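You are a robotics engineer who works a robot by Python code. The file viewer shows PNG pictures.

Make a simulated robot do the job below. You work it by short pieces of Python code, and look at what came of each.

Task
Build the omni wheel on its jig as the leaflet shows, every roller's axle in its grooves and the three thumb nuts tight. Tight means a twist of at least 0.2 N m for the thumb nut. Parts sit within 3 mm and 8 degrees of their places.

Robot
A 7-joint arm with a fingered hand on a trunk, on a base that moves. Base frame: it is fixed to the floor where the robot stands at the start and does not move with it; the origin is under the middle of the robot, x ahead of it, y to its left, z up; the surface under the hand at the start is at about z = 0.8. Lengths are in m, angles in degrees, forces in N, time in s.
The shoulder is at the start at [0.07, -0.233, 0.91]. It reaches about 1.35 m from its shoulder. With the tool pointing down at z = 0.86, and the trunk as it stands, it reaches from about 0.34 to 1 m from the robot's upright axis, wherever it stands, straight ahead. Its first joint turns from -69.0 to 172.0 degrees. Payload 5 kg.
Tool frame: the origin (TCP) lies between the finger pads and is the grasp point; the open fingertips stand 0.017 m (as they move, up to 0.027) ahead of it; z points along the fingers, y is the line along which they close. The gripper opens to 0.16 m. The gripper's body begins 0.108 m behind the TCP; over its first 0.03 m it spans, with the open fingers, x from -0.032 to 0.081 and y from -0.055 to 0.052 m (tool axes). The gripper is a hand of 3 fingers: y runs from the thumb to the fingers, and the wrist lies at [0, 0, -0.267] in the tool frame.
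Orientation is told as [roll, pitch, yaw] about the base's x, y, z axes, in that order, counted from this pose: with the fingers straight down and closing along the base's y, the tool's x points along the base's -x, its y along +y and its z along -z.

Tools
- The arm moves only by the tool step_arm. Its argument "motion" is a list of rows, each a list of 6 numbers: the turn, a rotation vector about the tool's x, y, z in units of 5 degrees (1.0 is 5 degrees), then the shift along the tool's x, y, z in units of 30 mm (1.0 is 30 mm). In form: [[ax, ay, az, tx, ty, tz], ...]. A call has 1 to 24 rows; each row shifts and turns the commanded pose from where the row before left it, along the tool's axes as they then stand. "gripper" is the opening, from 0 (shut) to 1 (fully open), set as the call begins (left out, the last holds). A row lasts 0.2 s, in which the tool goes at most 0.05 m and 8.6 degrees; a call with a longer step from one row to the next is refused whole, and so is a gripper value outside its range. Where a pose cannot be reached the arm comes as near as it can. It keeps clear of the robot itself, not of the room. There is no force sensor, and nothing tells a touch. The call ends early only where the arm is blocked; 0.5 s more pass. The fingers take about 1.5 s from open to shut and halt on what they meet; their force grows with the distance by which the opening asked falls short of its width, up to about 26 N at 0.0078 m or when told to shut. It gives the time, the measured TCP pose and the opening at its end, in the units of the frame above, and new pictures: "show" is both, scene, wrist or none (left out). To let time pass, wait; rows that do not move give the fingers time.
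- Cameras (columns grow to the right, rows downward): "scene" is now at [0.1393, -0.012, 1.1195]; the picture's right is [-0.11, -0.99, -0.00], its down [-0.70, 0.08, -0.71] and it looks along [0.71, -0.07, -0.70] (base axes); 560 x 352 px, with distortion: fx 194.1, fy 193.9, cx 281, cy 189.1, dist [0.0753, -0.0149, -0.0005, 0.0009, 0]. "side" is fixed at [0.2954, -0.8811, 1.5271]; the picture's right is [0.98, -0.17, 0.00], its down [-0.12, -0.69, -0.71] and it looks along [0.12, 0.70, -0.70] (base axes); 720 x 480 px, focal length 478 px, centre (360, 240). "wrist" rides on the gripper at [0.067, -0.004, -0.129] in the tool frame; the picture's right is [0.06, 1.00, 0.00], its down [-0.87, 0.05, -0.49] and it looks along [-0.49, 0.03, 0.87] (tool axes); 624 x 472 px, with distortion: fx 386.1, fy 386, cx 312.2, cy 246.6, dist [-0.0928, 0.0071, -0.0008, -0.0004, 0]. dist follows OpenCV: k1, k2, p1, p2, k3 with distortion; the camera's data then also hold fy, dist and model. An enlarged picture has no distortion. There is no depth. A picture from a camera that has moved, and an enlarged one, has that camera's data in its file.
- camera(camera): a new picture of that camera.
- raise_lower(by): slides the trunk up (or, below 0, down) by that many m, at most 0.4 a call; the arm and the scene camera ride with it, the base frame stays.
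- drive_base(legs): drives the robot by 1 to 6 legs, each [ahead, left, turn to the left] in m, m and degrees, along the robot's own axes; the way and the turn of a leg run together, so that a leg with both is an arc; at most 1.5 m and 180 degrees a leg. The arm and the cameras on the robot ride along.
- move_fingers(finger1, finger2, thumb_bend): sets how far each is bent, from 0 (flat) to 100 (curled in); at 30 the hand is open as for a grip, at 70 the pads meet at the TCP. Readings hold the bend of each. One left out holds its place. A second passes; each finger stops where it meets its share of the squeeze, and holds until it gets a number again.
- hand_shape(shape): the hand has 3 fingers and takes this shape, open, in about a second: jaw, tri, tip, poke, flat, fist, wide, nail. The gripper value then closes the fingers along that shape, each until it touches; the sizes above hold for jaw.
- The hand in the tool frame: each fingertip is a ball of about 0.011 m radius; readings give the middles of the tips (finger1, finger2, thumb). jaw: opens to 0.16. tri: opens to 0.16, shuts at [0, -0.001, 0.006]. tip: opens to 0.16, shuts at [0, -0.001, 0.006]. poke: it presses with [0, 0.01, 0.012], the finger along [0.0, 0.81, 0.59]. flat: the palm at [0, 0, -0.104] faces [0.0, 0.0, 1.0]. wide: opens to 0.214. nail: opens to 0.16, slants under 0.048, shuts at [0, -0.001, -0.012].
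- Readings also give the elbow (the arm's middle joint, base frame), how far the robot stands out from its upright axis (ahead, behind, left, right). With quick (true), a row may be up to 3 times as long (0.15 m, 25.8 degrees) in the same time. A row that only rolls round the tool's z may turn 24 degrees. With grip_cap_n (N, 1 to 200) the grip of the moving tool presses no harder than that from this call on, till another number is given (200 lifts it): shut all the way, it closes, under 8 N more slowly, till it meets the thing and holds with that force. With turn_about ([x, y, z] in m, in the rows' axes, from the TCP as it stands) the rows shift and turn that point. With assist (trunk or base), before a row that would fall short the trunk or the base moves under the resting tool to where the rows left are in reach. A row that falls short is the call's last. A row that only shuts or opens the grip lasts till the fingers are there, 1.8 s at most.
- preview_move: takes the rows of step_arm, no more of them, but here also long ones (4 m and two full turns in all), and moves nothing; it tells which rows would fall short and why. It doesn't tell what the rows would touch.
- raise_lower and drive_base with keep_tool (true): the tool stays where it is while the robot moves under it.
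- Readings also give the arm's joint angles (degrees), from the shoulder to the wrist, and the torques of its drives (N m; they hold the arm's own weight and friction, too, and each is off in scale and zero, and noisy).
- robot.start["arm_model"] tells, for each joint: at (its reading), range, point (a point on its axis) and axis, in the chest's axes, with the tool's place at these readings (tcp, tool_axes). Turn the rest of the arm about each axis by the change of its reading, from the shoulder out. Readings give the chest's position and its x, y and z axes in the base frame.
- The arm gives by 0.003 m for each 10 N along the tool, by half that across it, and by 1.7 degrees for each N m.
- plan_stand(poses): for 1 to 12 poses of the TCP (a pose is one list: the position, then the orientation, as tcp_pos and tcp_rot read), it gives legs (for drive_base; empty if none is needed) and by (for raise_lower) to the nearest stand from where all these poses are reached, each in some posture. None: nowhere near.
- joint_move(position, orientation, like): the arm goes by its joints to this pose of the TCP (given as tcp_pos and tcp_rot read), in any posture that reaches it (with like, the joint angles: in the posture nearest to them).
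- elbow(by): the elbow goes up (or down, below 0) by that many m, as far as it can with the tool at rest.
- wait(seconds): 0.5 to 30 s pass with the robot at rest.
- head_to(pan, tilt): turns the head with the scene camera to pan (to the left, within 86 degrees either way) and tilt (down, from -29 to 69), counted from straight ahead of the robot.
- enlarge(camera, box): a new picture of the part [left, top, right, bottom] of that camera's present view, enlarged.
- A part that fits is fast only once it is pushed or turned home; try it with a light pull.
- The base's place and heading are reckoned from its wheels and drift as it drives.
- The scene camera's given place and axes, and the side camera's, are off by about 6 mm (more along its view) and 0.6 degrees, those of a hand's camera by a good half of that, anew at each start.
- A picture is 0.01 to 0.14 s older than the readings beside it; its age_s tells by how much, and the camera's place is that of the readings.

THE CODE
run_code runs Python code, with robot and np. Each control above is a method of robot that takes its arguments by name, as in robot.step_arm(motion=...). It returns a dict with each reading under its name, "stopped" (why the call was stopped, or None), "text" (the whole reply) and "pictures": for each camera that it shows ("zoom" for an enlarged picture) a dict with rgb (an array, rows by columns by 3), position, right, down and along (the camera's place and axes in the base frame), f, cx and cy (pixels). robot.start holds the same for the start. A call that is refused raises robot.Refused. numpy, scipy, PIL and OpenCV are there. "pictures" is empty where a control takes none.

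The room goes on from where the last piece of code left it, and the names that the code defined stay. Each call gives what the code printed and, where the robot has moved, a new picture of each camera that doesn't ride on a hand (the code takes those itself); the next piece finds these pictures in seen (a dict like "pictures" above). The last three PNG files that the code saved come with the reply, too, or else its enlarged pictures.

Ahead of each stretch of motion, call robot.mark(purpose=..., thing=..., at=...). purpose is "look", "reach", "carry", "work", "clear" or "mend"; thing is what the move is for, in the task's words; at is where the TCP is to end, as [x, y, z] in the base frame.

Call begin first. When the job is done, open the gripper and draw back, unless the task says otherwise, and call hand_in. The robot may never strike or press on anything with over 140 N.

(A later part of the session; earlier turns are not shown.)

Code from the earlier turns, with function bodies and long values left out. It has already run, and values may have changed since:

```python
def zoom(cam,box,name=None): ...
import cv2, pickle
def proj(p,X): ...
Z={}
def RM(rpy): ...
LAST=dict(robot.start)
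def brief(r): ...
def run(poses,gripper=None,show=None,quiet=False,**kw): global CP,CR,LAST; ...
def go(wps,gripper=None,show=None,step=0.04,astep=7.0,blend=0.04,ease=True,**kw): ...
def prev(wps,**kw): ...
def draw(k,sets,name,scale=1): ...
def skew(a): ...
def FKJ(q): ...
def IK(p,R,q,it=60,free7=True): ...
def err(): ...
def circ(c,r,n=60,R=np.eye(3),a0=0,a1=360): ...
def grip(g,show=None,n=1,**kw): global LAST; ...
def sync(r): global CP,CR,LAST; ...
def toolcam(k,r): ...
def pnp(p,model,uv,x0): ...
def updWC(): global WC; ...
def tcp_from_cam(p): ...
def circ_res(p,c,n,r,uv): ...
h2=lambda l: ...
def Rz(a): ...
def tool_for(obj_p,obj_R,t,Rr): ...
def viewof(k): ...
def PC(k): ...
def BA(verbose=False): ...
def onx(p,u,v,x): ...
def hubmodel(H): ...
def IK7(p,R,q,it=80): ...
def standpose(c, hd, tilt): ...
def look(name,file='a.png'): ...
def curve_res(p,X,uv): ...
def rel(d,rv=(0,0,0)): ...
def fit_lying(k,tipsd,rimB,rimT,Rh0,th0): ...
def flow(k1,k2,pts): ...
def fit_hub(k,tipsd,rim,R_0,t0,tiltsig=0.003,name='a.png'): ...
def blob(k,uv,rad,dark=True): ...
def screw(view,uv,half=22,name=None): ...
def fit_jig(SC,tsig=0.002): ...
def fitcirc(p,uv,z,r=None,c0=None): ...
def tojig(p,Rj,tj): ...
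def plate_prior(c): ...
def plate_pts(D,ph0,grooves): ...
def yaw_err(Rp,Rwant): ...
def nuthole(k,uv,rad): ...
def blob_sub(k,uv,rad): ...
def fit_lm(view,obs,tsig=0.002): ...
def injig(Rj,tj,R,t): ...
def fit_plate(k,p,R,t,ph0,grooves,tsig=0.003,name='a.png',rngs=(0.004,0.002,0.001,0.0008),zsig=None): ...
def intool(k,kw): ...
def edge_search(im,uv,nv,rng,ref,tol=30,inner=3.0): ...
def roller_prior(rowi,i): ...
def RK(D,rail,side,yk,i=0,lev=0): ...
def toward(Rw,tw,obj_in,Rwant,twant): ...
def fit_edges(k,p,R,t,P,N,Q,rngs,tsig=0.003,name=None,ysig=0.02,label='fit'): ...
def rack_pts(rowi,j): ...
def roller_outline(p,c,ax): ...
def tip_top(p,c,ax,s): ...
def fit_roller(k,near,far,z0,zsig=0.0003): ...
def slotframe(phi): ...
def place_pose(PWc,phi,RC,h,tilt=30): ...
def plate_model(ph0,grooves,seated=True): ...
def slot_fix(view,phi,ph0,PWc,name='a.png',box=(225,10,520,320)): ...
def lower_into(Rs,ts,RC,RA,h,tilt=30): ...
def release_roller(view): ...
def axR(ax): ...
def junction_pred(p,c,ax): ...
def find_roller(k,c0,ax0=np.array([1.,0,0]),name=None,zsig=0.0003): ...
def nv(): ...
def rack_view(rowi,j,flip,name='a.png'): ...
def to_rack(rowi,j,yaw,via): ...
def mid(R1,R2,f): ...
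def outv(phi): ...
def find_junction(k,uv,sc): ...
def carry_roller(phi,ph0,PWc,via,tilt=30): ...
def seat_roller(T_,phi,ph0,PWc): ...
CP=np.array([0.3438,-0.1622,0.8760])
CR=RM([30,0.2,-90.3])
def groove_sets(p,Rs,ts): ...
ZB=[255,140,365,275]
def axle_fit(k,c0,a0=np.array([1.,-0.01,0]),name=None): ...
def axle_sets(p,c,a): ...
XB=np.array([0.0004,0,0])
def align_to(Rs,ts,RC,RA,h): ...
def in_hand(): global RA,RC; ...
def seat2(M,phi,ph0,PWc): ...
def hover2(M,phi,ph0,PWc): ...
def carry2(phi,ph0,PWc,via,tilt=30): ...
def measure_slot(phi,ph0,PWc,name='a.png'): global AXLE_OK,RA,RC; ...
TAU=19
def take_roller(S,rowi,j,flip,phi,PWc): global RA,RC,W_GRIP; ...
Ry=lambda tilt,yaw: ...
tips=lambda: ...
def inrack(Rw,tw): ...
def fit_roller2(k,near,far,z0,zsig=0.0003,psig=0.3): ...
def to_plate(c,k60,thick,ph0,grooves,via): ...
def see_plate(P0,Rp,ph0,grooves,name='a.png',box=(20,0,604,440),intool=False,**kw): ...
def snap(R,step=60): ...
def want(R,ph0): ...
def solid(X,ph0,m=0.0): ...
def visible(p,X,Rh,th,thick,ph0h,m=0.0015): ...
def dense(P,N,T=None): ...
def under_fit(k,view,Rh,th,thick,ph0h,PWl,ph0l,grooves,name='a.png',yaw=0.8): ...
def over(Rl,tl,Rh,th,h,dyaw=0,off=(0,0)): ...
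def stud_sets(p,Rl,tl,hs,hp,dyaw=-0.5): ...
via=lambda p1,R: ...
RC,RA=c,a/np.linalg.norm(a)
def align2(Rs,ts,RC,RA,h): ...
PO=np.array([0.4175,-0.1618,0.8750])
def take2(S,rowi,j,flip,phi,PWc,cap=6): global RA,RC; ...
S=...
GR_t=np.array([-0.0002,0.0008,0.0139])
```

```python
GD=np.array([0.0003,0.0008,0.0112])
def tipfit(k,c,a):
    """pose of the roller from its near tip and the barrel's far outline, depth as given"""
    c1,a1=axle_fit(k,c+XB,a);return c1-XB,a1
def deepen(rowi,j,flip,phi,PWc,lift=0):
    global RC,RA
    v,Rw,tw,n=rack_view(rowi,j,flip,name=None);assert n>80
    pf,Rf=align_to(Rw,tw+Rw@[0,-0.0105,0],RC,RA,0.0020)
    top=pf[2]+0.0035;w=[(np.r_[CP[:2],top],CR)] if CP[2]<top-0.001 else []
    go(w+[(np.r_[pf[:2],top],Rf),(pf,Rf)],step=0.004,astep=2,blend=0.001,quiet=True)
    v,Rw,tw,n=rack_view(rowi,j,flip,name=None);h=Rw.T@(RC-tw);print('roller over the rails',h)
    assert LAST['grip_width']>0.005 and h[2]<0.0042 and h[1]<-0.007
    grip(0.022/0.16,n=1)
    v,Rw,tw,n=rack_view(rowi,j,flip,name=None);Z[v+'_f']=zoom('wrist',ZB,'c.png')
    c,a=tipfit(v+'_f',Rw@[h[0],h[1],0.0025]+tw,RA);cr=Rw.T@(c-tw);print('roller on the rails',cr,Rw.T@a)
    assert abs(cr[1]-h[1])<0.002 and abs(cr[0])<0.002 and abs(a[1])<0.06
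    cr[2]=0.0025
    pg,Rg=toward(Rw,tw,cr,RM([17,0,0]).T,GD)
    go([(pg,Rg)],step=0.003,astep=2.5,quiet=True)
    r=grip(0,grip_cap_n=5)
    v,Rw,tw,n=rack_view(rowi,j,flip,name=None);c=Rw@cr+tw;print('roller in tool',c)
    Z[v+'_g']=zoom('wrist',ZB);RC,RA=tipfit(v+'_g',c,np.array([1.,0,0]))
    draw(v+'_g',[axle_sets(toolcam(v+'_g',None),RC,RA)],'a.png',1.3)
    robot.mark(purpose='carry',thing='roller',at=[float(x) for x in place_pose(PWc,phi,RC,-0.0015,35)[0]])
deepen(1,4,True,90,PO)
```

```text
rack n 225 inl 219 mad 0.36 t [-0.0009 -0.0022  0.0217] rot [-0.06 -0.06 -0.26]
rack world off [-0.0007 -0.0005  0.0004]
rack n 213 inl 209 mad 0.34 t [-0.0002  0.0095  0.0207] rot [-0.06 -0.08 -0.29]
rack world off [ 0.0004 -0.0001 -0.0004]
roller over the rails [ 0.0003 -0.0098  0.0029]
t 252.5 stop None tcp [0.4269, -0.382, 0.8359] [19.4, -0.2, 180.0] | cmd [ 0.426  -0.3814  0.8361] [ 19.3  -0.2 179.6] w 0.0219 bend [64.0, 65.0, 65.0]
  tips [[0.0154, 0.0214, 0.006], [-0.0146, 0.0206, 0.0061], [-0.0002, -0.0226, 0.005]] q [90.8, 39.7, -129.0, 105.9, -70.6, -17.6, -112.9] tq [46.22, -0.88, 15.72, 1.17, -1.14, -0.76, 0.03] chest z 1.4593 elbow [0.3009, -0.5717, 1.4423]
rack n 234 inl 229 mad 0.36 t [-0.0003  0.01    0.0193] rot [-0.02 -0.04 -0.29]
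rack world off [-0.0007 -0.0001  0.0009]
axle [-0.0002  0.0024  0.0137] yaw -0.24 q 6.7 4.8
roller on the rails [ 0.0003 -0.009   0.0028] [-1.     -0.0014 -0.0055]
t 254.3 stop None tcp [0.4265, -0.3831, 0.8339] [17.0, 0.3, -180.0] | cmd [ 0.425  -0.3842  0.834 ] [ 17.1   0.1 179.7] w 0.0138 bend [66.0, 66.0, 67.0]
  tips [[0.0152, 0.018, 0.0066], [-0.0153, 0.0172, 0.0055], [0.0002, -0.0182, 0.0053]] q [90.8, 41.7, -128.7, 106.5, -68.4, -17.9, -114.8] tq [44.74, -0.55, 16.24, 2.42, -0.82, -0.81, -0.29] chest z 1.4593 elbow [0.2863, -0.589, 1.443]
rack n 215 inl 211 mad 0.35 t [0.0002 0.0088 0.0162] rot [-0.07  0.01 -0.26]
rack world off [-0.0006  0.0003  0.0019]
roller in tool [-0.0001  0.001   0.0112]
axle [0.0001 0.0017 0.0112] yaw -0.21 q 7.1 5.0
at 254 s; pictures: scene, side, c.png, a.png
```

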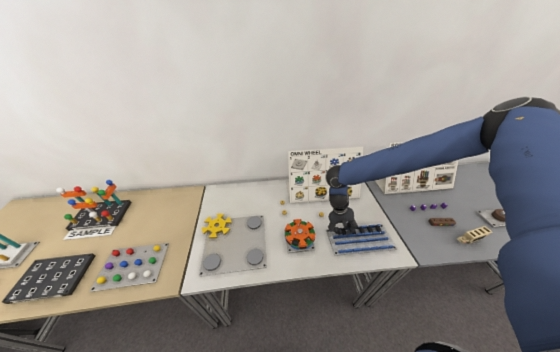

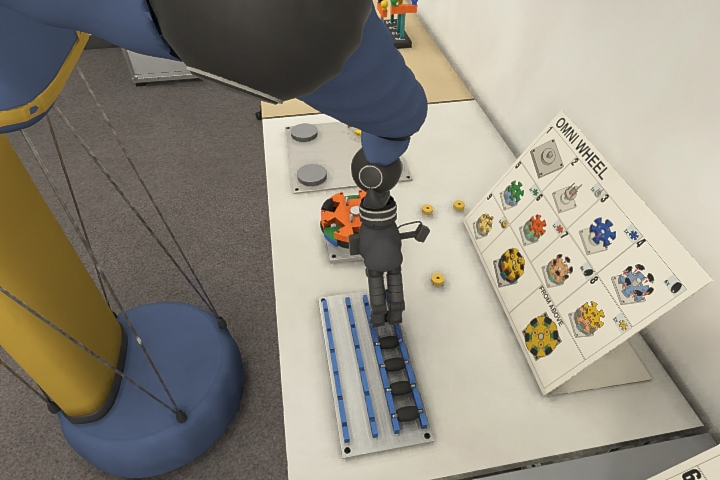

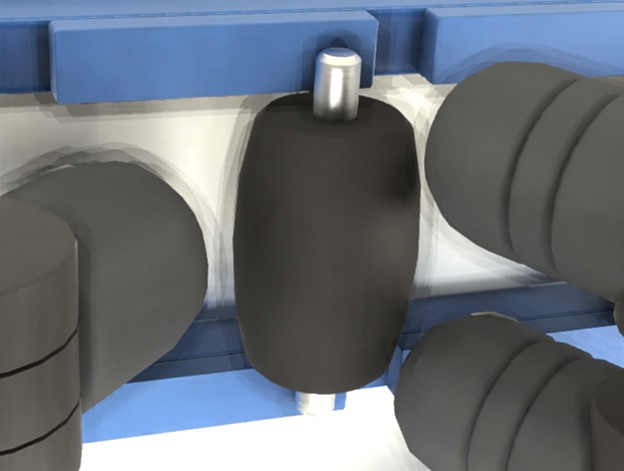

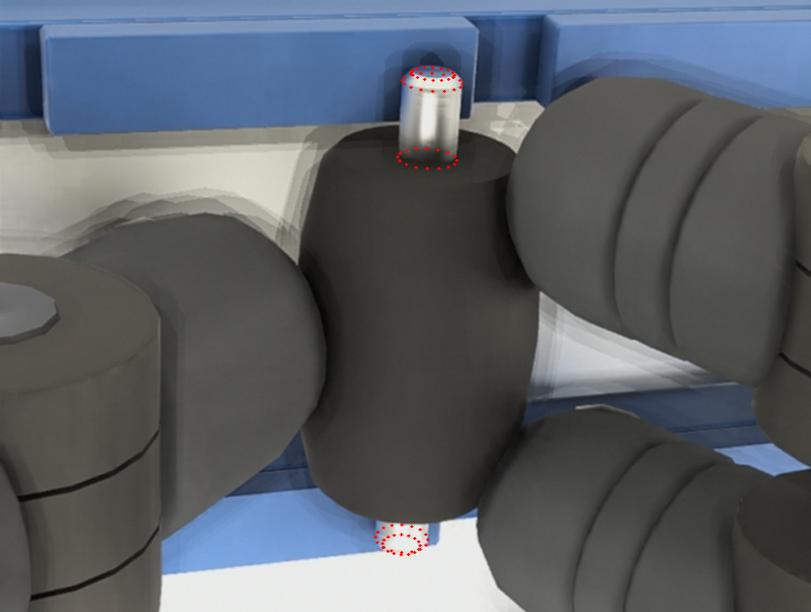

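```python
def carry3(phi,PWc,via,tilt=35):
    p1,R1_=place_pose(PWc,phi,RC,0.0135,tilt);wps=via(p1,R1_)+[(p1,R1_)]
    r=prev(wps,step=0.035,astep=8,blend=0.035);assert 'every row' in r['text']
    go(wps,step=0.035,astep=8,blend=0.035)
    assert LAST['grip_width']>0.009
    M=measure_slot(phi,30,PWc,name='b.png');assert AXLE_OK and M[2]>50 and np.abs(M[3][:2]).max()<0.005
    if abs(M[3][0])>0.0004 or abs(M[3][1])>0.0015:
        pf,Rf=align_to(M[0],M[1],RC,RA,min(0.0105,M[3][2]))
        run([((CP+pf)/2,mid(CR,Rf,0.5)),(pf,Rf)],quiet=True);M=measure_slot(phi,30,PWc,name='b.png');assert AXLE_OK
    return M
def enter(M,phi,PWc):
    assert abs(M[3][0])<0.0009
    pf,Rf=align_to(M[0],M[1],RC,RA,0.0045)
    go([(pf+[0,0,min(0.0055,M[3][2]-0.0055)],Rf),(pf,Rf)],step=0.0025,blend=0.0005,ease=False,quiet=True)
    M=measure_slot(phi,30,PWc,name='b.png');return M
M=carry3(90,PO,lambda p1,R:[(CP+[0,0.002,0.03],CR),(CP+[-0.001,0.04,0.095],mid(CR,R,0.25)),(p1+[0,-0.01,0.048],mid(CR,R,0.95))])
```

```text
12 every row is in reach
fingertips at the last pose, as now bent (base frame): [[0.432, -0.108, 0.903], [0.402, -0.108, 0.903], [0.417, -0.078, 0.883]]
t 257.2 stop None tcp [0.4178, -0.0889, 0.8985] [34.9, 0.0, -179.2] | cmd [ 0.4175 -0.0901  0.8967] [  35.     0.  -179.7] w 0.0124 bend [66.0, 66.0, 67.0]
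  tips [[0.0155, 0.0187, 0.0069], [-0.0153, 0.0172, 0.0055], [0.0002, -0.0182, 0.0053]] q [98.5, -4.2, -137.3, 99.6, -76.3, 6.5, -82.4] tq [50.01, 2.01, 13.66, -0.52, -1.92, -0.4, -0.06] chest z 1.4576 elbow [0.4062, -0.1669, 1.5137]
plate n 131 inl 126 mad 0.29 t [0.     0.0464 0.0603] rot [ 0.02  0.08 -0.18]
plate world [ 0.4179 -0.1606  0.8748]
axle [0.0003 0.0014 0.0112] yaw -0.5 q 7.9 5.9
roller in slot [ 0.001  -0.0011  0.0145] axis [-0.9998 -0.0197 -0.0019] plate tilt 0.09
plate n 123 inl 118 mad 0.22 t [0.0008 0.0479 0.056 ] rot [-0.02  0.15 -0.26]
plate world [ 0.4173 -0.1609  0.8757]
axle [0.0003 0.0014 0.0112] yaw -0.46 q 7.5 6.2
roller in slot [0.0004 0.0001 0.0103] axis [-1.      0.0019 -0.0019] plate tilt 0.15
at 258 s; pictures: scene, side, b.png
```

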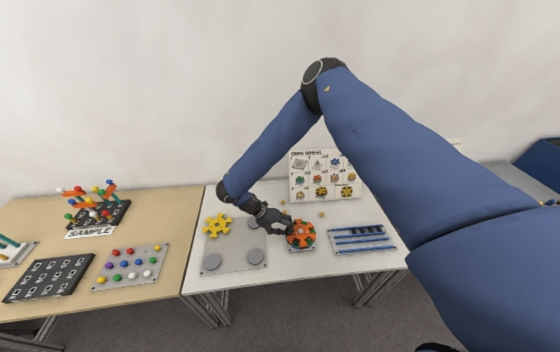

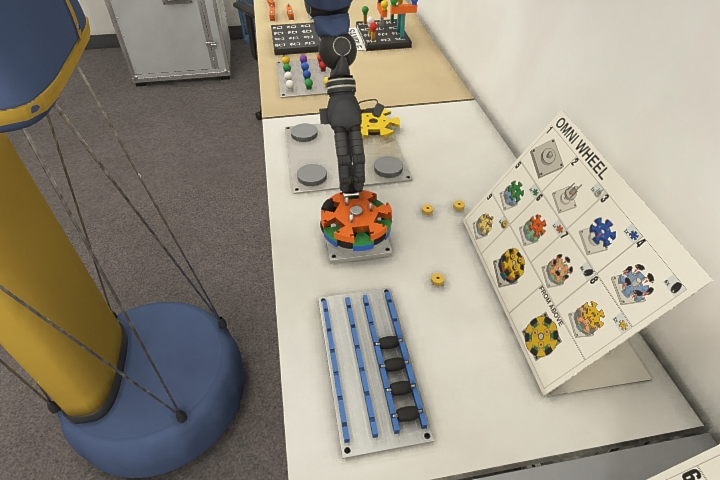

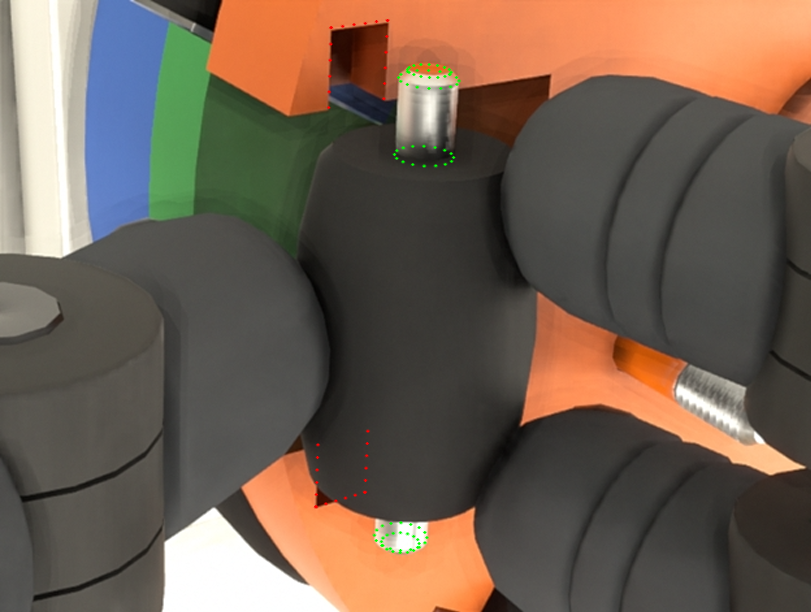

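```python
M=enter(M,90,PO)
assert AXLE_OK
M,ok=seat2(M,90,30,PO)
if ok: release_roller(nv())
```

```text
plate n 121 inl 116 mad 0.23 t [0.0002 0.0508 0.0515] rot [-0.04  0.17 -0.25]
plate world [ 0.417  -0.1615  0.8745]
axle [0.0003 0.0014 0.0112] yaw -0.46 q 6.3 6.3
roller in slot [-0.0002  0.0003  0.0049] axis [-1.      0.0016 -0.0013] plate tilt 0.18
plate n 121 inl 118 mad 0.2 t [0.0003 0.0546 0.0463] rot [-0.05  0.13 -0.38]
plate world [ 0.4166 -0.1614  0.8743]
roller in slot [-0.0001  0.0001 -0.0016] axis [-1.      0.0017  0.0051] plate tilt 0.14
seated True
t 262.3 stop None tcp [0.4173, -0.0853, 0.9112] [34.8, 0.5, 179.5] | cmd [ 0.4188 -0.0859  0.9106] [ 35.    0.3 179.4] w 0.0231 bend [64.0, 64.0, 64.0]
  tips [[0.0149, 0.0231, 0.0073], [-0.0149, 0.0223, 0.0063], [-0.0003, -0.0236, 0.0057]] q [99.4, -3.8, -136.1, 100.0, -77.2, 7.4, -81.6] tq [49.97, 1.31, 12.82, -1.48, -2.08, -0.07, -0.16] chest z 1.4576 elbow [0.4056, -0.1697, 1.5218]
at 262 s; pictures: scene, side, b.png, a.png, c.png
```

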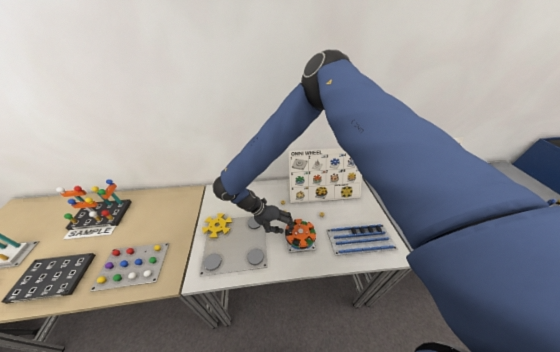

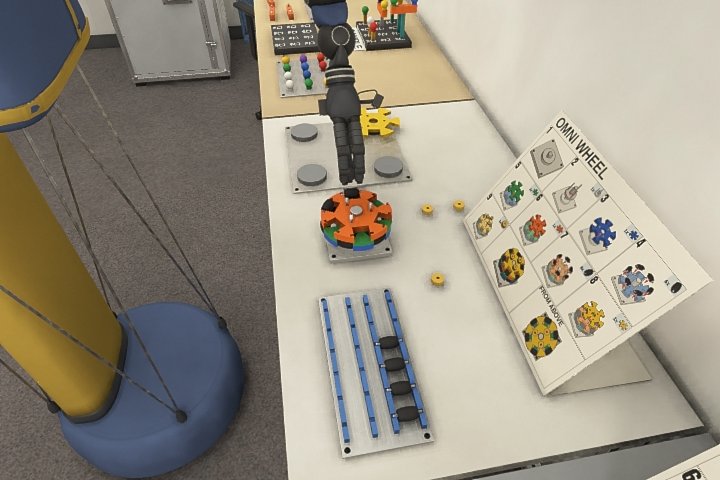

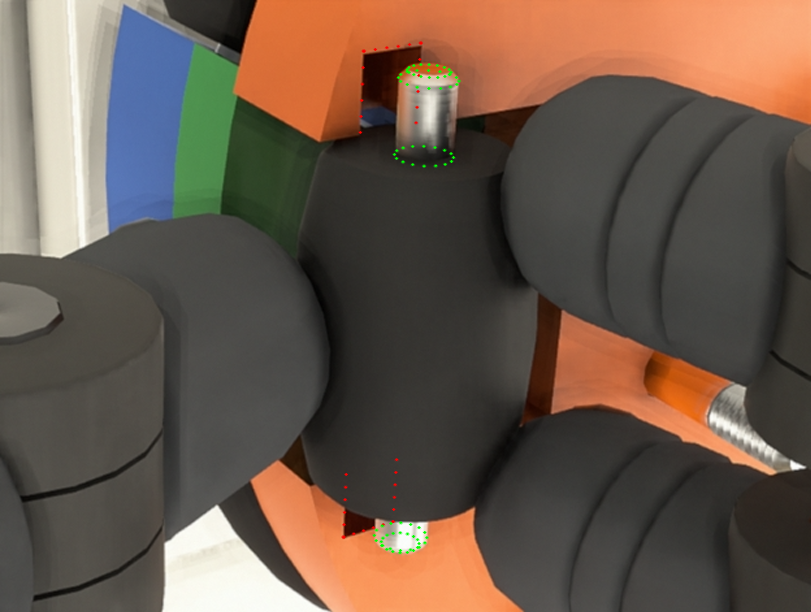

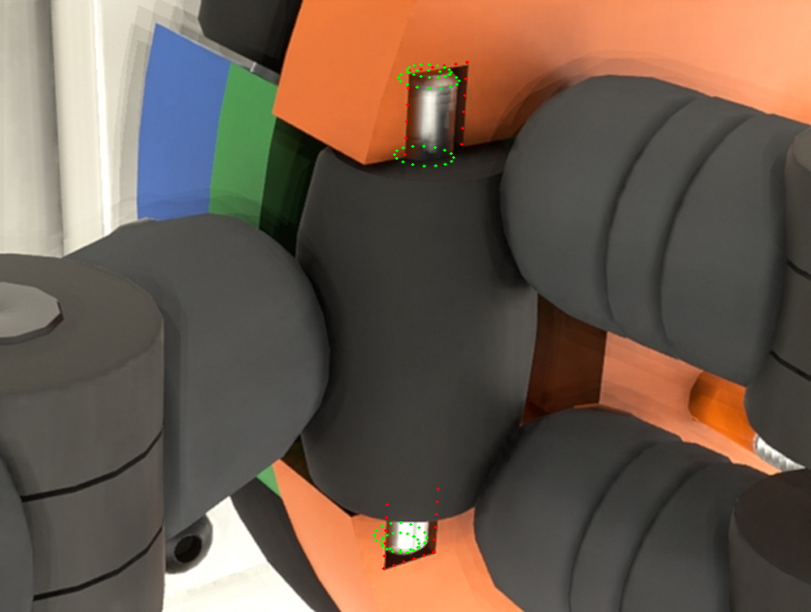

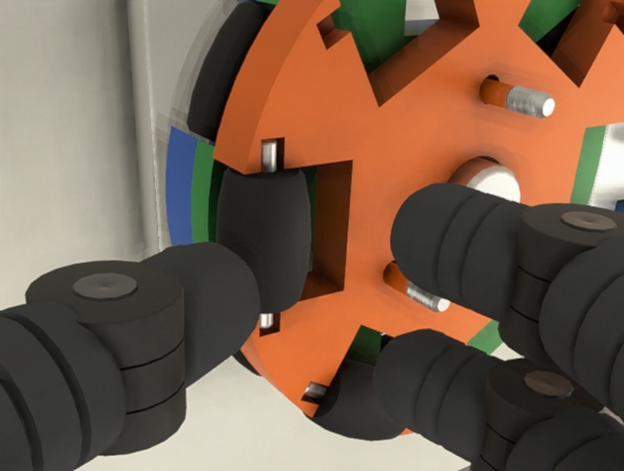

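```python
S=to_rack(1,3,180,lambda pg,Rg:[(CP+[0,-0.005,0.03],mid(CR,Rg,0.1)),(np.array([0.422,-0.28,0.937]),mid(CR,Rg,0.65)),(pg+[0,0.012,0.06],mid(CR,Rg,0.95))])
```

```text
t 264.8 stop None tcp [0.4287, -0.4341, 0.8571] [18.9, 0.1, -179.4] | cmd [ 0.427  -0.4347  0.8586] [  19.     0.  -179.6] w 0.0274 bend [64.0, 63.0, 63.0]
  tips [[0.0153, 0.0241, 0.0056], [-0.0146, 0.0238, 0.0054], [-0.0005, -0.0248, 0.0047]] q [97.8, 42.1, -137.5, 107.3, -64.6, -15.4, -116.9] tq [45.01, -2.87, 15.9, 1.92, -1.1, -0.65, -0.13] chest z 1.4619 elbow [0.282, -0.5896, 1.4938]
rack n 324 inl 308 mad 0.31 t [-0.0022 -0.0066  0.0375] rot [-0.16 -0.15 -0.15]
rack world off [-0.001   0.0006  0.0009]
roller [-0.0017 -0.0071  0.0384] yaw -0.25 pitch 3.35 q 38 J [288.5 156.7] n 13 res 7.4
roller in rack [-0.0005 -0.0002 -0.001 ]
at 265 s; pictures: scene, side, a.png, b.png
```

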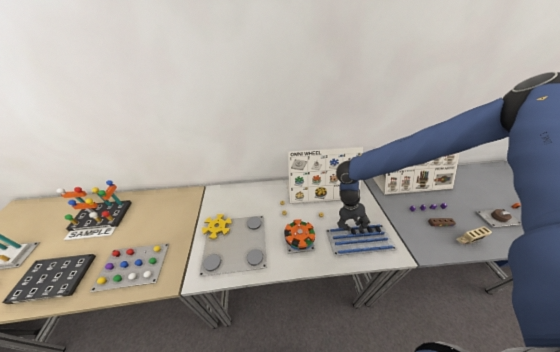

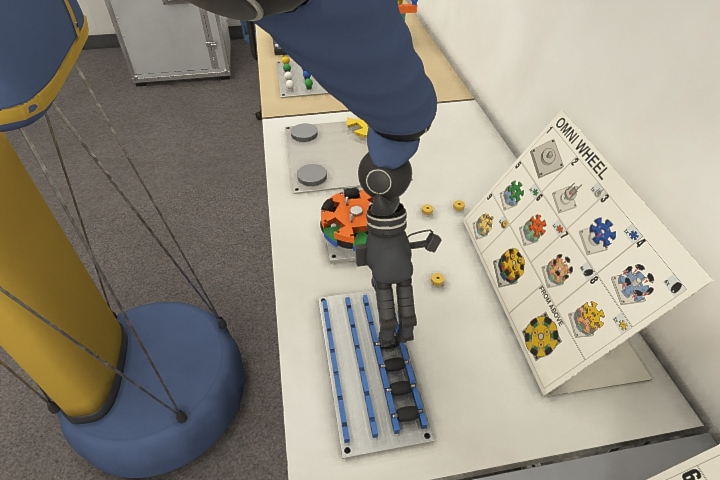

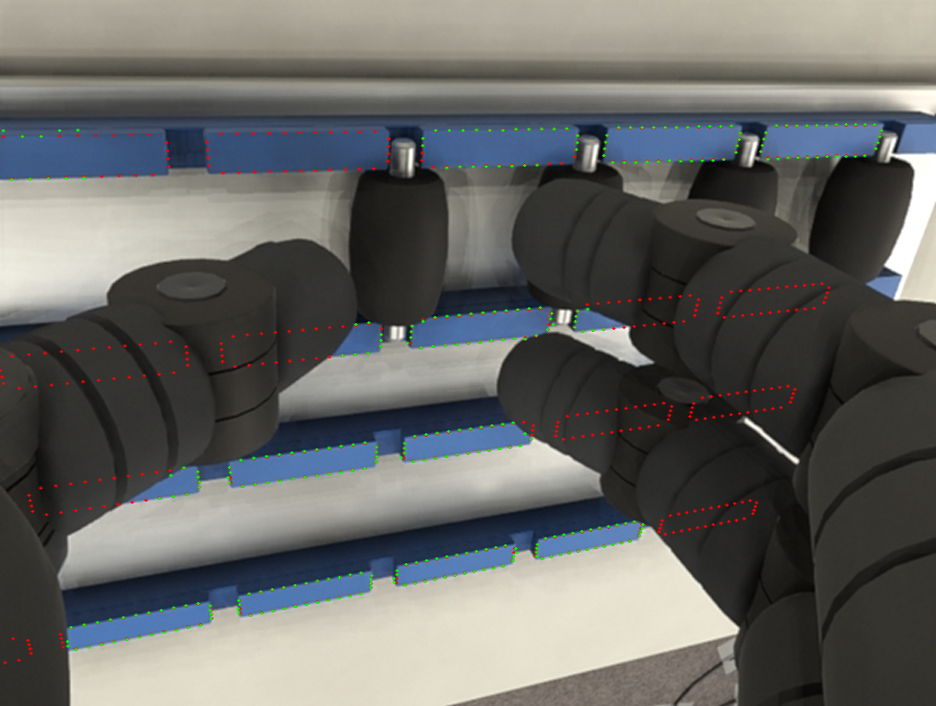

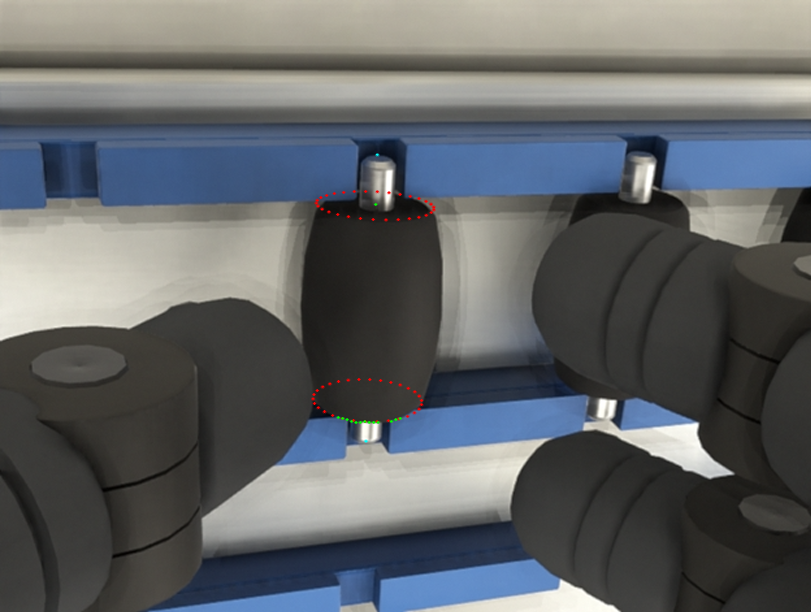

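```python
def take3(S,rowi,j,flip,phi,PWc):
    global RC,RA
    Rw,tw,cr,n=S;assert n>80 and abs(cr[0])<0.003 and abs(cr[1])<0.002
    pg,Rg=toward(Rw,tw,np.array([cr[0],cr[1],-0.001]),RM([TAU,0,0]).T,GR_t)
    go([(pg+[0,0,0.012],Rg),(pg,Rg)],step=0.012,blend=0.004,quiet=True)
    for it in range(2):
        v,Rw,tw,n=rack_view(rowi,j,flip,name=None);c=Rw@[cr[0],cr[1],-0.001]+tw;d=Rw.T@(c-GR_t);print('left to go',d,'roller',c)
        if n>50 and (d[2]<-0.0008 or d[2]>0.0006 or abs(d[0])>0.0012 or abs(d[1])>0.0018) and it<1: go([(CP+CR@(Rw@[d[0],d[1],d[2]]),CR)],quiet=True)
        else: break
    r=grip(0,grip_cap_n=6,n=1)
    v,Rw,tw,n=rack_view(rowi,j,flip,name=None);c=Rw@[cr[0],cr[1],-0.001]+tw
    Z[v+'_g']=zoom('wrist',ZB,'b.png');RC,RA=tipfit(v+'_g',c,np.array([1.,0,0]))
    assert np.abs(RC-c).max()<0.002 and abs(RA[1])<0.04
    robot.mark(purpose='carry',thing='roller',at=[float(x) for x in place_pose(PWc,phi,c,-0.0015,35)[0]])
    pf,Rf=align_to(Rw,tw+Rw@[0,-0.0105,0],RC,RA,0.0024);up=pf[2]+0.0035-CP[2];s=(pf-CP)*[1,1,0]
    run([(CP+[0,0,0.0008],CR),(CP+[0,0,0.002],CR),(CP+[0,0,0.0045],CR),(CP+[0,0,up],CR),(CP+s*0.45+[0,0,up],mid(CR,Rf,0.5)),(CP+s*0.9+[0,0,up-0.0005],Rf),(pf,Rf)],quiet=True)
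    v,Rw,tw,n=rack_view(rowi,j,flip,name=None);Z[v+'_f']=zoom('wrist',ZB,'c.png')
    c2,a2=tipfit(v+'_f',RC,RA);h=Rw.T@(c2-tw);print('roller over the rails',h,'shift',c2-RC)
    assert LAST['grip_width']>0.005 and h[2]<0.0042 and h[1]<-0.007 and np.abs(c2-RC).max()<0.0012 and abs(a2[1])<0.04
    RC,RA=c2,a2
    regrip(rowi,j,flip,phi,PWc,h)
def regrip(rowi,j,flip,phi,PWc,h):
    global RC,RA
    grip(0.022/0.16,n=1)
    v,Rw,tw,n=rack_view(rowi,j,flip,name=None);Z[v+'_f']=zoom('wrist',ZB,'c.png')
    c,a=tipfit(v+'_f',Rw@[h[0],h[1],0.0025]+tw,RA);cr=Rw.T@(c-tw);print('roller on the rails',cr,Rw.T@a)
    assert abs(cr[1]-h[1])<0.002 and abs(cr[0])<0.002 and abs(a[1])<0.06
    cr[2]=0.0025
    pg,Rg=toward(Rw,tw,cr,RM([17,0,0]).T,GD)
    go([(pg,Rg)],step=0.003,astep=2.5,quiet=True)
    r=grip(0,grip_cap_n=5)
    v,Rw,tw,n=rack_view(rowi,j,flip,name=None);c=Rw@cr+tw;print('roller in tool',c)
    Z[v+'_g']=zoom('wrist',ZB);RC,RA=tipfit(v+'_g',c,np.array([1.,0,0]))
    draw(v+'_g',[axle_sets(toolcam(v+'_g',None),RC,RA)],'a.png',1.3)
take3(S,1,3,True,30,PO)
```

```text
rack n 252 inl 245 mad 0.33 t [0.0002 0.0016 0.0131] rot [-0.11 -0.   -0.24]
rack world off [-0.0005  0.0001 -0.    ]
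left to go [-0.0009  0.0003 -0.    ] roller [0.0007 0.0011 0.014 ]
t 267.6 stop None tcp [0.4256, -0.4342, 0.834] [18.9, 0.2, -179.4] | cmd [ 0.4256 -0.4352  0.8328] [  19.2    0.1 -180. ] w 0.0094 bend [67.0, 67.0, 67.0]
  tips [[0.0149, 0.0162, 0.0065], [-0.0149, 0.0164, 0.0069], [-0.0002, -0.0169, 0.0049]] q [93.8, 43.2, -134.0, 105.8, -65.9, -17.7, -118.2] tq [43.02, -1.5, 15.64, 1.16, -0.86, -0.35, 0.13] chest z 1.4577 elbow [0.2763, -0.5997, 1.4605]
rack n 216 inl 208 mad 0.33 t [0.0002 0.0013 0.014 ] rot [ 0.01 -0.06 -0.17]
rack world off [-0.0005  0.0002 -0.0005]
axle [0.0006 0.0009 0.0149] yaw 1.72 q 7.8 6.0
rack n 223 inl 214 mad 0.33 t [-0.0002  0.0084  0.0241] rot [-0.08 -0.03 -0.24]
rack world off [-0.0002  0.0022  0.0015]
axle [-0.0005  0.0006  0.0149] yaw 3.33 q 1.6 2.6
roller over the rails [ 0.0009 -0.0104  0.0062] shift [-0.0012 -0.0003  0.    ]
Traceback (most recent call last):
  File "code178", line 36, in <module>
    take3(S,1,3,True,30,PO)
    ~~~~~^^^^^^^^^^^^^^^^^^
  File "code178", line 20, in take3
    assert LAST['grip_width']>0.005 and h[2]<0.0042 and h[1]<-0.007 and np.abs(c2-RC).max()<0.0012 and abs(a2[1])<0.04
           ^^^^^^^^^^^^^^^^^^^^^^^^^^^^^^^^^^^^^^^^^^^^^^^^^^^^^^^^^^^^^^^^^^^^^^^^^^^^^^^^^^^^^^^^^^^^^^^^^^^^^^^^^^^
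AssertionError
at 270 s; pictures: scene, side, b.png, c.png
```

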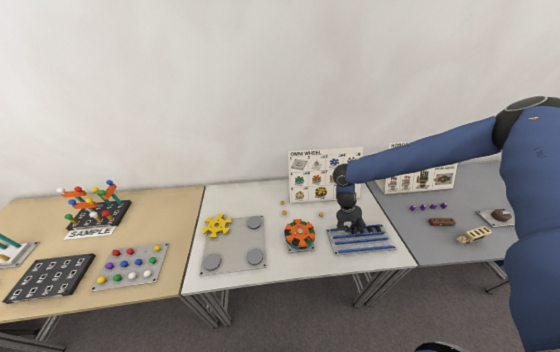

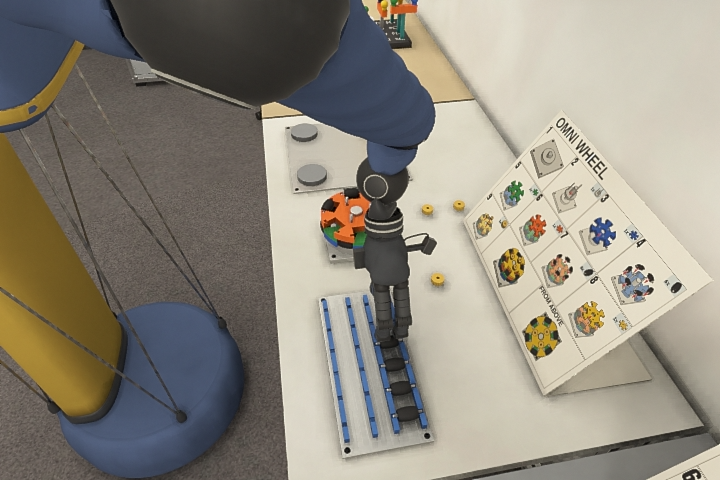

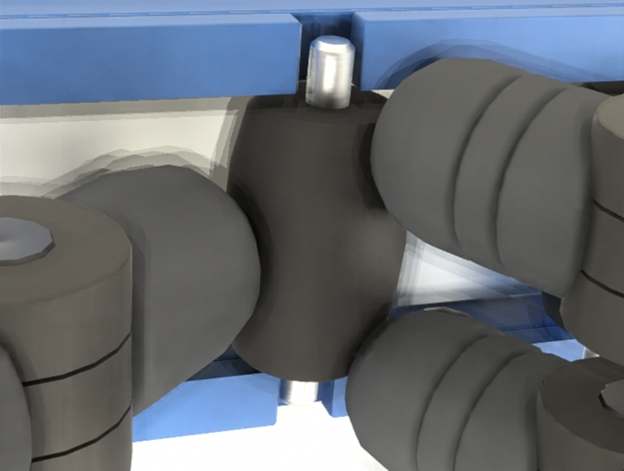

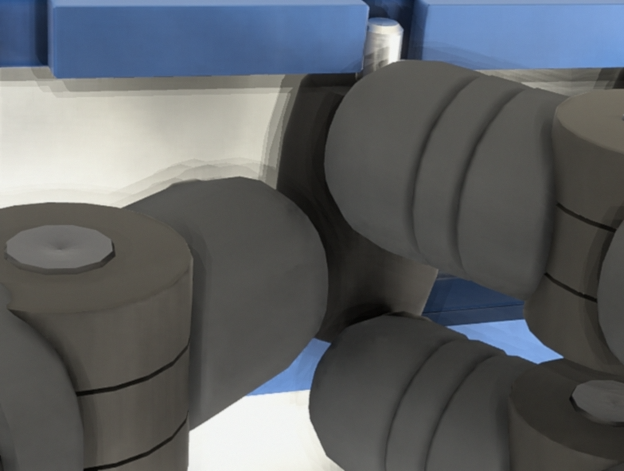

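```python
brief(LAST)
v,Rw,tw,n=rack_view(1,3,True,name=None)
GR_t=np.array([-0.0002,0.0008,0.0134])
pg,Rg=toward(Rw,tw,np.array([-0.0005,-0.0002,-0.001]),RM([TAU,0,0]).T,GR_t)
tp,tR=tcp_from_cam(Z[v]);print(tp-CP,pg-CP)
robot.mark(purpose='mend',thing='roller',at=[float(x) for x in pg])
pg=pg+[0,0,max(0,tp[2]-CP[2]-0.001)]
run([(CP+[0,0,0.004],CR),(CP+[0,-0.003,0.006],CR),(pg+[0,0,0.009],Rg),(pg+[0,0,0.006],Rg)],gripper=0.027/0.16)
v,Rw,tw,n=rack_view(1,3,True,name=None);Z[v+'_r']=zoom('wrist',ZB,'a.png');inrack(Rw,tw)
```

```text
t 269.4 stop None tcp [0.426, -0.4245, 0.8406] [19.2, -0.6, -178.5] | cmd [ 0.4256 -0.4248  0.8362] [  19.2   -0.6 -178.8] w 0.0069 bend [70.0, 70.0, 69.0]
  tips [[0.0149, 0.0118, 0.0047], [-0.0143, 0.0119, 0.0054], [-0.0005, -0.0118, 0.0029]] q [91.5, 43.8, -129.5, 105.5, -69.6, -18.2, -119.1] tq [37.36, -2.45, 16.2, 1.88, 1.22, -0.33, 0.12] chest z 1.4583 elbow [0.2727, -0.6029, 1.4487]
rack n 223 inl 213 mad 0.34 t [-0.0002  0.0084  0.0241] rot [-0.08 -0.04 -0.25]
rack world off [-0.0003  0.0021  0.0015]
[0.0009 0.0028 0.0055] [ 0.0006 -0.0105 -0.0086]
t 271.5 stop None tcp [0.4289, -0.4349, 0.8377] [19.0, 0.2, -179.6] | cmd [ 0.4263 -0.4353  0.8381] [ 19.    0.1 179.9] w 0.0271 bend [63.0, 63.0, 63.0]
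  tips [[0.0154, 0.0238, 0.0069], [-0.0149, 0.0238, 0.0053], [0.0003, -0.0257, 0.0043]] q [91.5, 45.0, -129.5, 105.5, -68.9, -18.9, -119.2] tq [43.98, -1.21, 18.33, 1.16, -1.17, -0.71, -0.04] chest z 1.46 elbow [0.2688, -0.61, 1.4455]
rack n 274 inl 261 mad 0.33 t [-0.0007 -0.0008  0.0181] rot [-0.07 -0.04 -0.17]
rack world off [-0.0004  0.0009  0.0003]
tcp in rack [-0.0007 -0.0051  0.0174] tips [[-0.0162  0.0195  0.0186]
 [ 0.0141  0.0192  0.02  ]
 [-0.0009 -0.0281  0.005 ]]
at 272 s; pictures: scene, side, a.png
```

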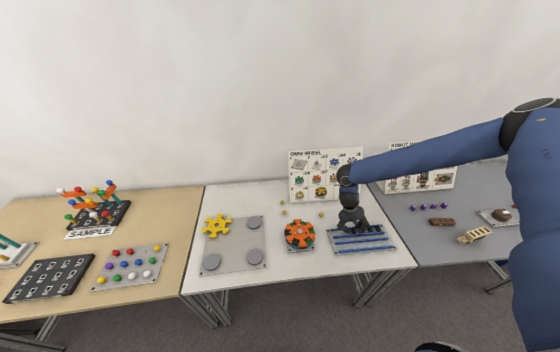

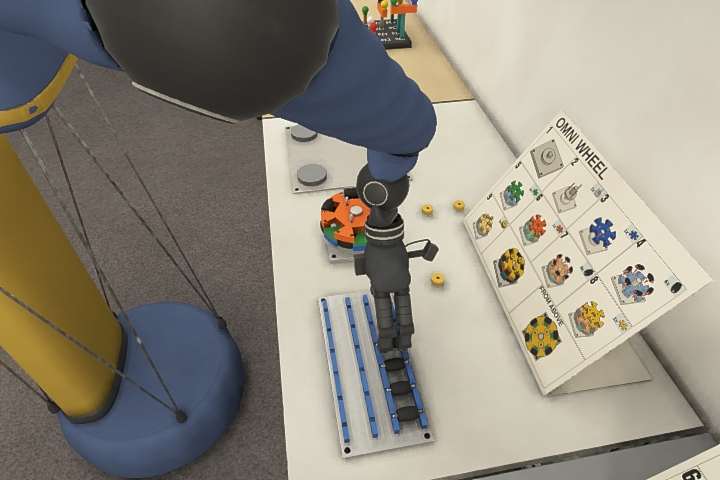

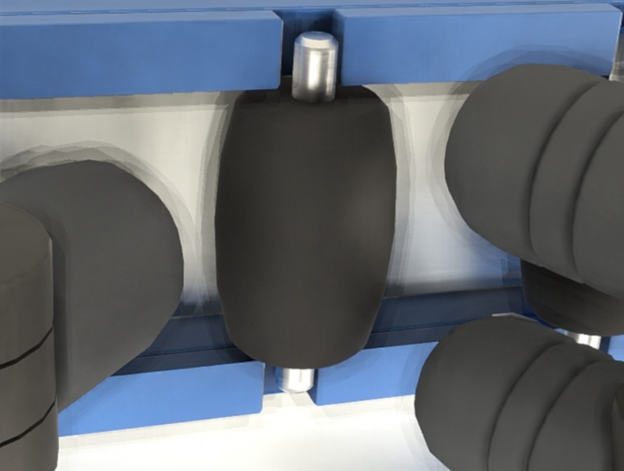

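```python
def take4(Rw,tw,cr,rowi,j,flip,phi,PWc):
    global RC,RA
    pg,Rg=toward(Rw,tw,np.array([cr[0],cr[1],-0.001]),RM([TAU,0,0]).T,GR_t)
    go(([(pg+[0,0,0.012],Rg)] if CP[2]-pg[2]>0.015 else [])+[(pg,Rg)],step=0.012,blend=0.004,quiet=True)
    for it in range(2):
        v,Rw,tw,n=rack_view(rowi,j,flip,name=None);c=Rw@[cr[0],cr[1],-0.001]+tw;d=Rw.T@(c-GR_t);print('left to go',d,'roller',c)
        if n>50 and (d[2]<-0.0005 or abs(d[0])>0.0012 or abs(d[1])>0.0018) and it<1: go([(CP+CR@(Rw@[d[0],d[1],min(d[2],0)]),CR)],quiet=True)
        else: break
    r=grip(0,grip_cap_n=8,n=1)
    v,Rw,tw,n=rack_view(rowi,j,flip,name=None);c=Rw@[cr[0],cr[1],-0.001]+tw
    Z[v+'_g']=zoom('wrist',ZB,'b.png');RC,RA=tipfit(v+'_g',c,np.array([1.,0,0]))
    assert np.abs(RC-c).max()<0.002 and abs(RA[1])<0.04 and c[2]<0.0148
    robot.mark(purpose='carry',thing='roller',at=[float(x) for x in place_pose(PWc,phi,c,-0.0015,35)[0]])
    run([(CP+[0,0,h],CR) for h in (0.0006,0.0013,0.0022,0.0036,0.0055,0.0078)])
    k=v+'_l';Z[k]=zoom('wrist',ZB)
    draw(k,[axle_sets(toolcam(k,None),RC,RA)],'a.png',1.3)
take4(Rw,tw,[-0.0005,-0.0002],1,3,True,30,PO)
```

```text
rack n 250 inl 241 mad 0.35 t [-0.0005  0.0009  0.0128] rot [-0.12 -0.12 -0.18]
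rack world off [-0.0001 -0.0002  0.0022]
left to go [-0.0002 -0.0003 -0.0004] roller [-0.      0.0004  0.0137]
t 273.3 stop None tcp [0.4279, -0.4347, 0.8342] [18.9, -0.1, 179.9] | cmd [ 0.4263 -0.4352  0.8322] [ 19.2  -0.1 179.6] w 0.0091 bend [67.0, 66.0, 68.0]
  tips [[0.0146, 0.0166, 0.0075], [-0.015, 0.0171, 0.0074], [0.0009, -0.0159, 0.0046]] q [91.0, 44.7, -129.5, 104.9, -68.8, -18.8, -118.9] tq [41.05, 0.19, 16.95, 3.09, -0.77, -0.46, 0.03] chest z 1.46 elbow [0.2673, -0.6104, 1.4425]
rack n 220 inl 214 mad 0.33 t [-0.0005  0.001   0.0135] rot [-0.06 -0.1  -0.3 ]
rack world off [ 0.0003 -0.0002  0.0008]
axle [0.0004 0.0015 0.0144] yaw -0.37 q 7.8 5.0
t 275.0 stop None tcp [0.4285, -0.4339, 0.8381] [18.8, 0.0, 179.9] | cmd [ 0.4263 -0.4352  0.84  ] [ 19.2  -0.1 179.6] w 0.0092 bend [67.0, 67.0, 68.0]
  tips [[0.0149, 0.0172, 0.006], [-0.015, 0.0171, 0.0074], [0.0009, -0.0159, 0.0046]] q [91.5, 45.1, -129.3, 105.5, -69.2, -18.6, -118.8] tq [42.18, -2.19, 16.21, 1.04, -1.01, -0.54, 0.05] chest z 1.46 elbow [0.2674, -0.6105, 1.4464]
at 275 s; pictures: scene, side, b.png, a.png
```

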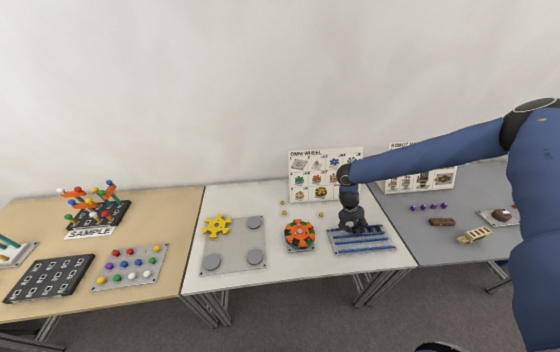

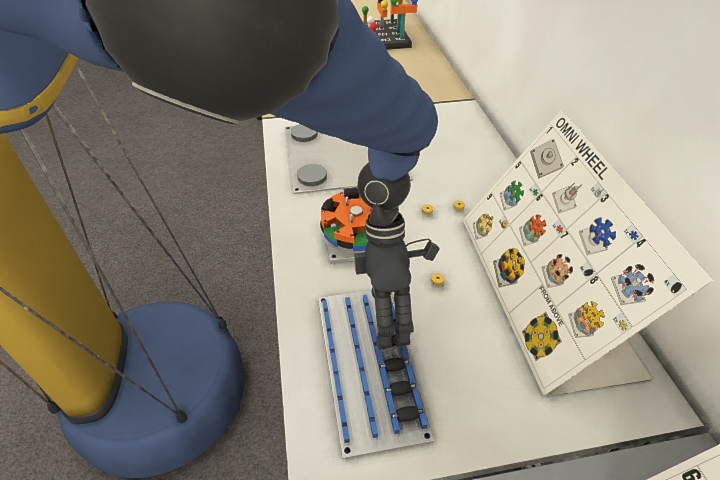

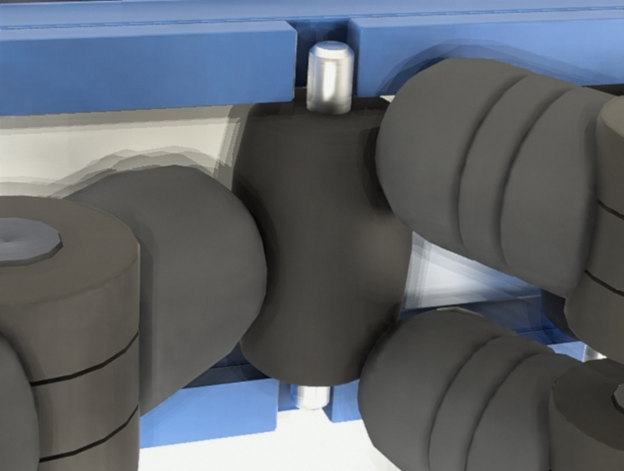

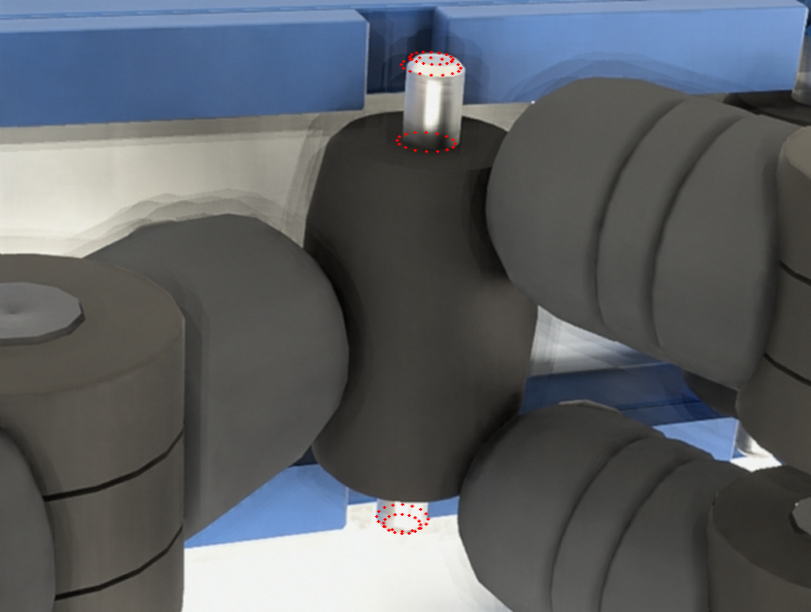

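```python
RC=RC+[0,0.0003,0]
deepen(1,3,True,30,PO)
```

```text
rack n 230 inl 218 mad 0.35 t [-0.0007 -0.0005  0.0196] rot [ 0.02 -0.04 -0.27]
rack world off [-0.0005  0.0001  0.0008]
rack n 227 inl 219 mad 0.34 t [0.0001 0.0108 0.0208] rot [ 0.   -0.06 -0.22]
rack world off [-0.0003 -0.0006  0.0014]
roller over the rails [ 0.0001 -0.0105  0.0032]
t 277.5 stop None tcp [0.4262, -0.4225, 0.8376] [18.8, 0.0, 179.9] | cmd [ 0.4256 -0.4242  0.8362] [ 19.2  -0.1 179.5] w 0.0217 bend [65.0, 64.0, 65.0]
  tips [[0.0145, 0.0222, 0.0059], [-0.0151, 0.0216, 0.0058], [-0.0001, -0.0227, 0.0054]] q [90.9, 44.1, -128.9, 105.5, -69.5, -18.7, -117.6] tq [43.37, 0.91, 15.84, 3.49, -1.06, -0.84, 0.01] chest z 1.46 elbow [0.2704, -0.6025, 1.4427]
rack n 251 inl 239 mad 0.35 t [0.0002 0.0111 0.0202] rot [ 0.06 -0.08 -0.23]
rack world off [ 0.0003 -0.0006  0.0007]
axle [0.0001 0.0026 0.0144] yaw 0.21 q 6.1 4.5
roller on the rails [ 0.0004 -0.01    0.0027] [-1.      0.0066  0.0023]
t 279.3 stop None tcp [0.4274, -0.4265, 0.8338] [17.2, 0.1, 179.9] | cmd [ 0.4251 -0.4272  0.8337] [ 17.4  -0.1 179.7] w 0.0148 bend [66.0, 66.0, 66.0]
  tips [[0.015, 0.0181, 0.0055], [-0.0154, 0.0169, 0.0059], [-0.001, -0.0173, 0.0046]] q [90.8, 45.5, -128.7, 105.5, -67.9, -18.3, -119.5] tq [41.82, -0.92, 17.66, 2.64, -0.81, -0.63, 0.04] chest z 1.46 elbow [0.2628, -0.6152, 1.4427]
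rack n 223 inl 217 mad 0.33 t [0.0004 0.0094 0.0162] rot [ 0.   -0.06 -0.23]
rack world off [-0.0002  0.0001  0.0006]
roller in tool [-0.      0.0006  0.0109]
axle [0.0004 0.0013 0.0109] yaw -0.83 q 6.8 4.9
at 279 s; pictures: scene, side, c.png, a.png
```

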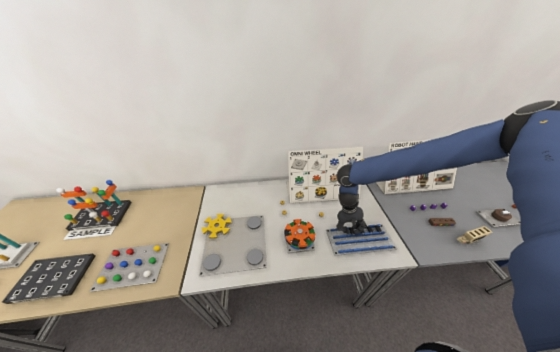

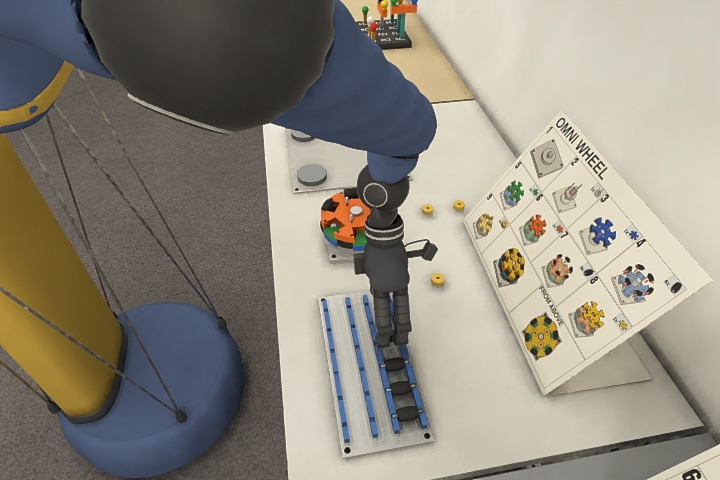

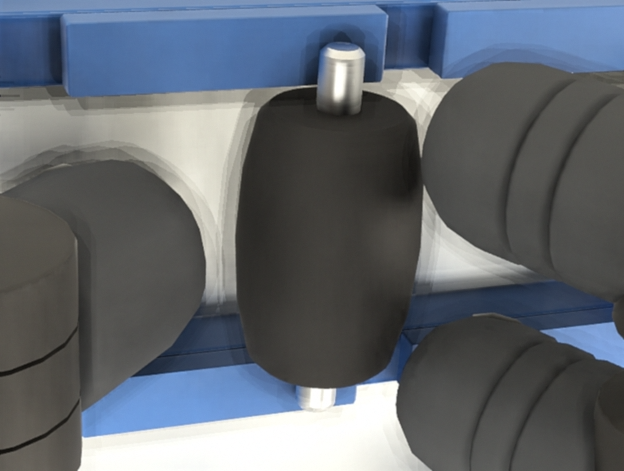

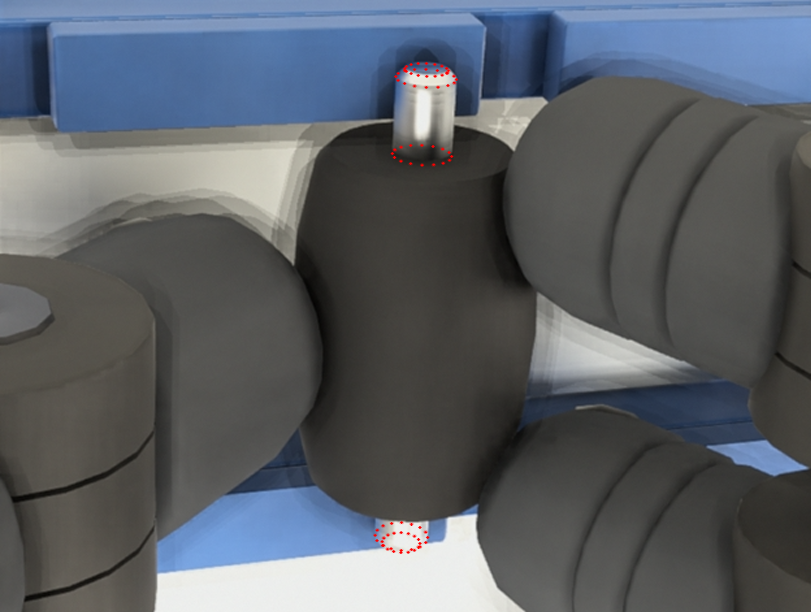

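```python
M=carry3(30,PO,lambda p1,R:[(CP+[0,0.002,0.03],CR),(CP+[0.015,0.06,0.092],mid(CR,R,0.25)),(p1+[0,-0.012,0.04],mid(CR,R,0.95))])
```

```text
12 every row is in reach
fingertips at the last pose, as now bent (base frame): [[0.471, -0.147, 0.903], [0.455, -0.121, 0.903], [0.489, -0.119, 0.884]]
t 282.2 stop None tcp [0.4777, -0.124, 0.8991] [34.9, 0.0, 120.7] | cmd [ 0.479  -0.1259  0.8967] [ 35.    0.  120.3] w 0.0132 bend [67.0, 66.0, 67.0]
  tips [[0.0151, 0.0172, 0.0065], [-0.0154, 0.0169, 0.0059], [-0.001, -0.0173, 0.0046]] q [94.9, 5.4, -135.7, 76.5, -76.9, 35.7, -59.2] tq [56.97, 1.55, 14.18, -3.13, -1.65, 0.18, 0.17] chest z 1.4536 elbow [0.4087, -0.2606, 1.4775]
plate n 122 inl 121 mad 0.26 t [0.0009 0.0436 0.0598] rot [ 0.18  0.01 -0.31]
plate world [ 0.4183 -0.1606  0.8755]
axle [0.0008 0.0011 0.0109] yaw -1.21 q 7.2 5.1
roller in slot [0.0013 0.0011 0.0157] axis [-0.9998 -0.0294 -0.0086] plate tilt 0.18
plate n 122 inl 118 mad 0.21 t [0.0014 0.0484 0.055 ] rot [ 0.1   0.08 -0.38]
plate world [ 0.4168 -0.1613  0.8751]
axle [0.0008 0.0013 0.0109] yaw -0.75 q 6.6 5.0
roller in slot [-0.      0.      0.0096] axis [-1.0001  0.0076 -0.0015] plate tilt 0.13
at 283 s; pictures: scene, side, b.png
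```

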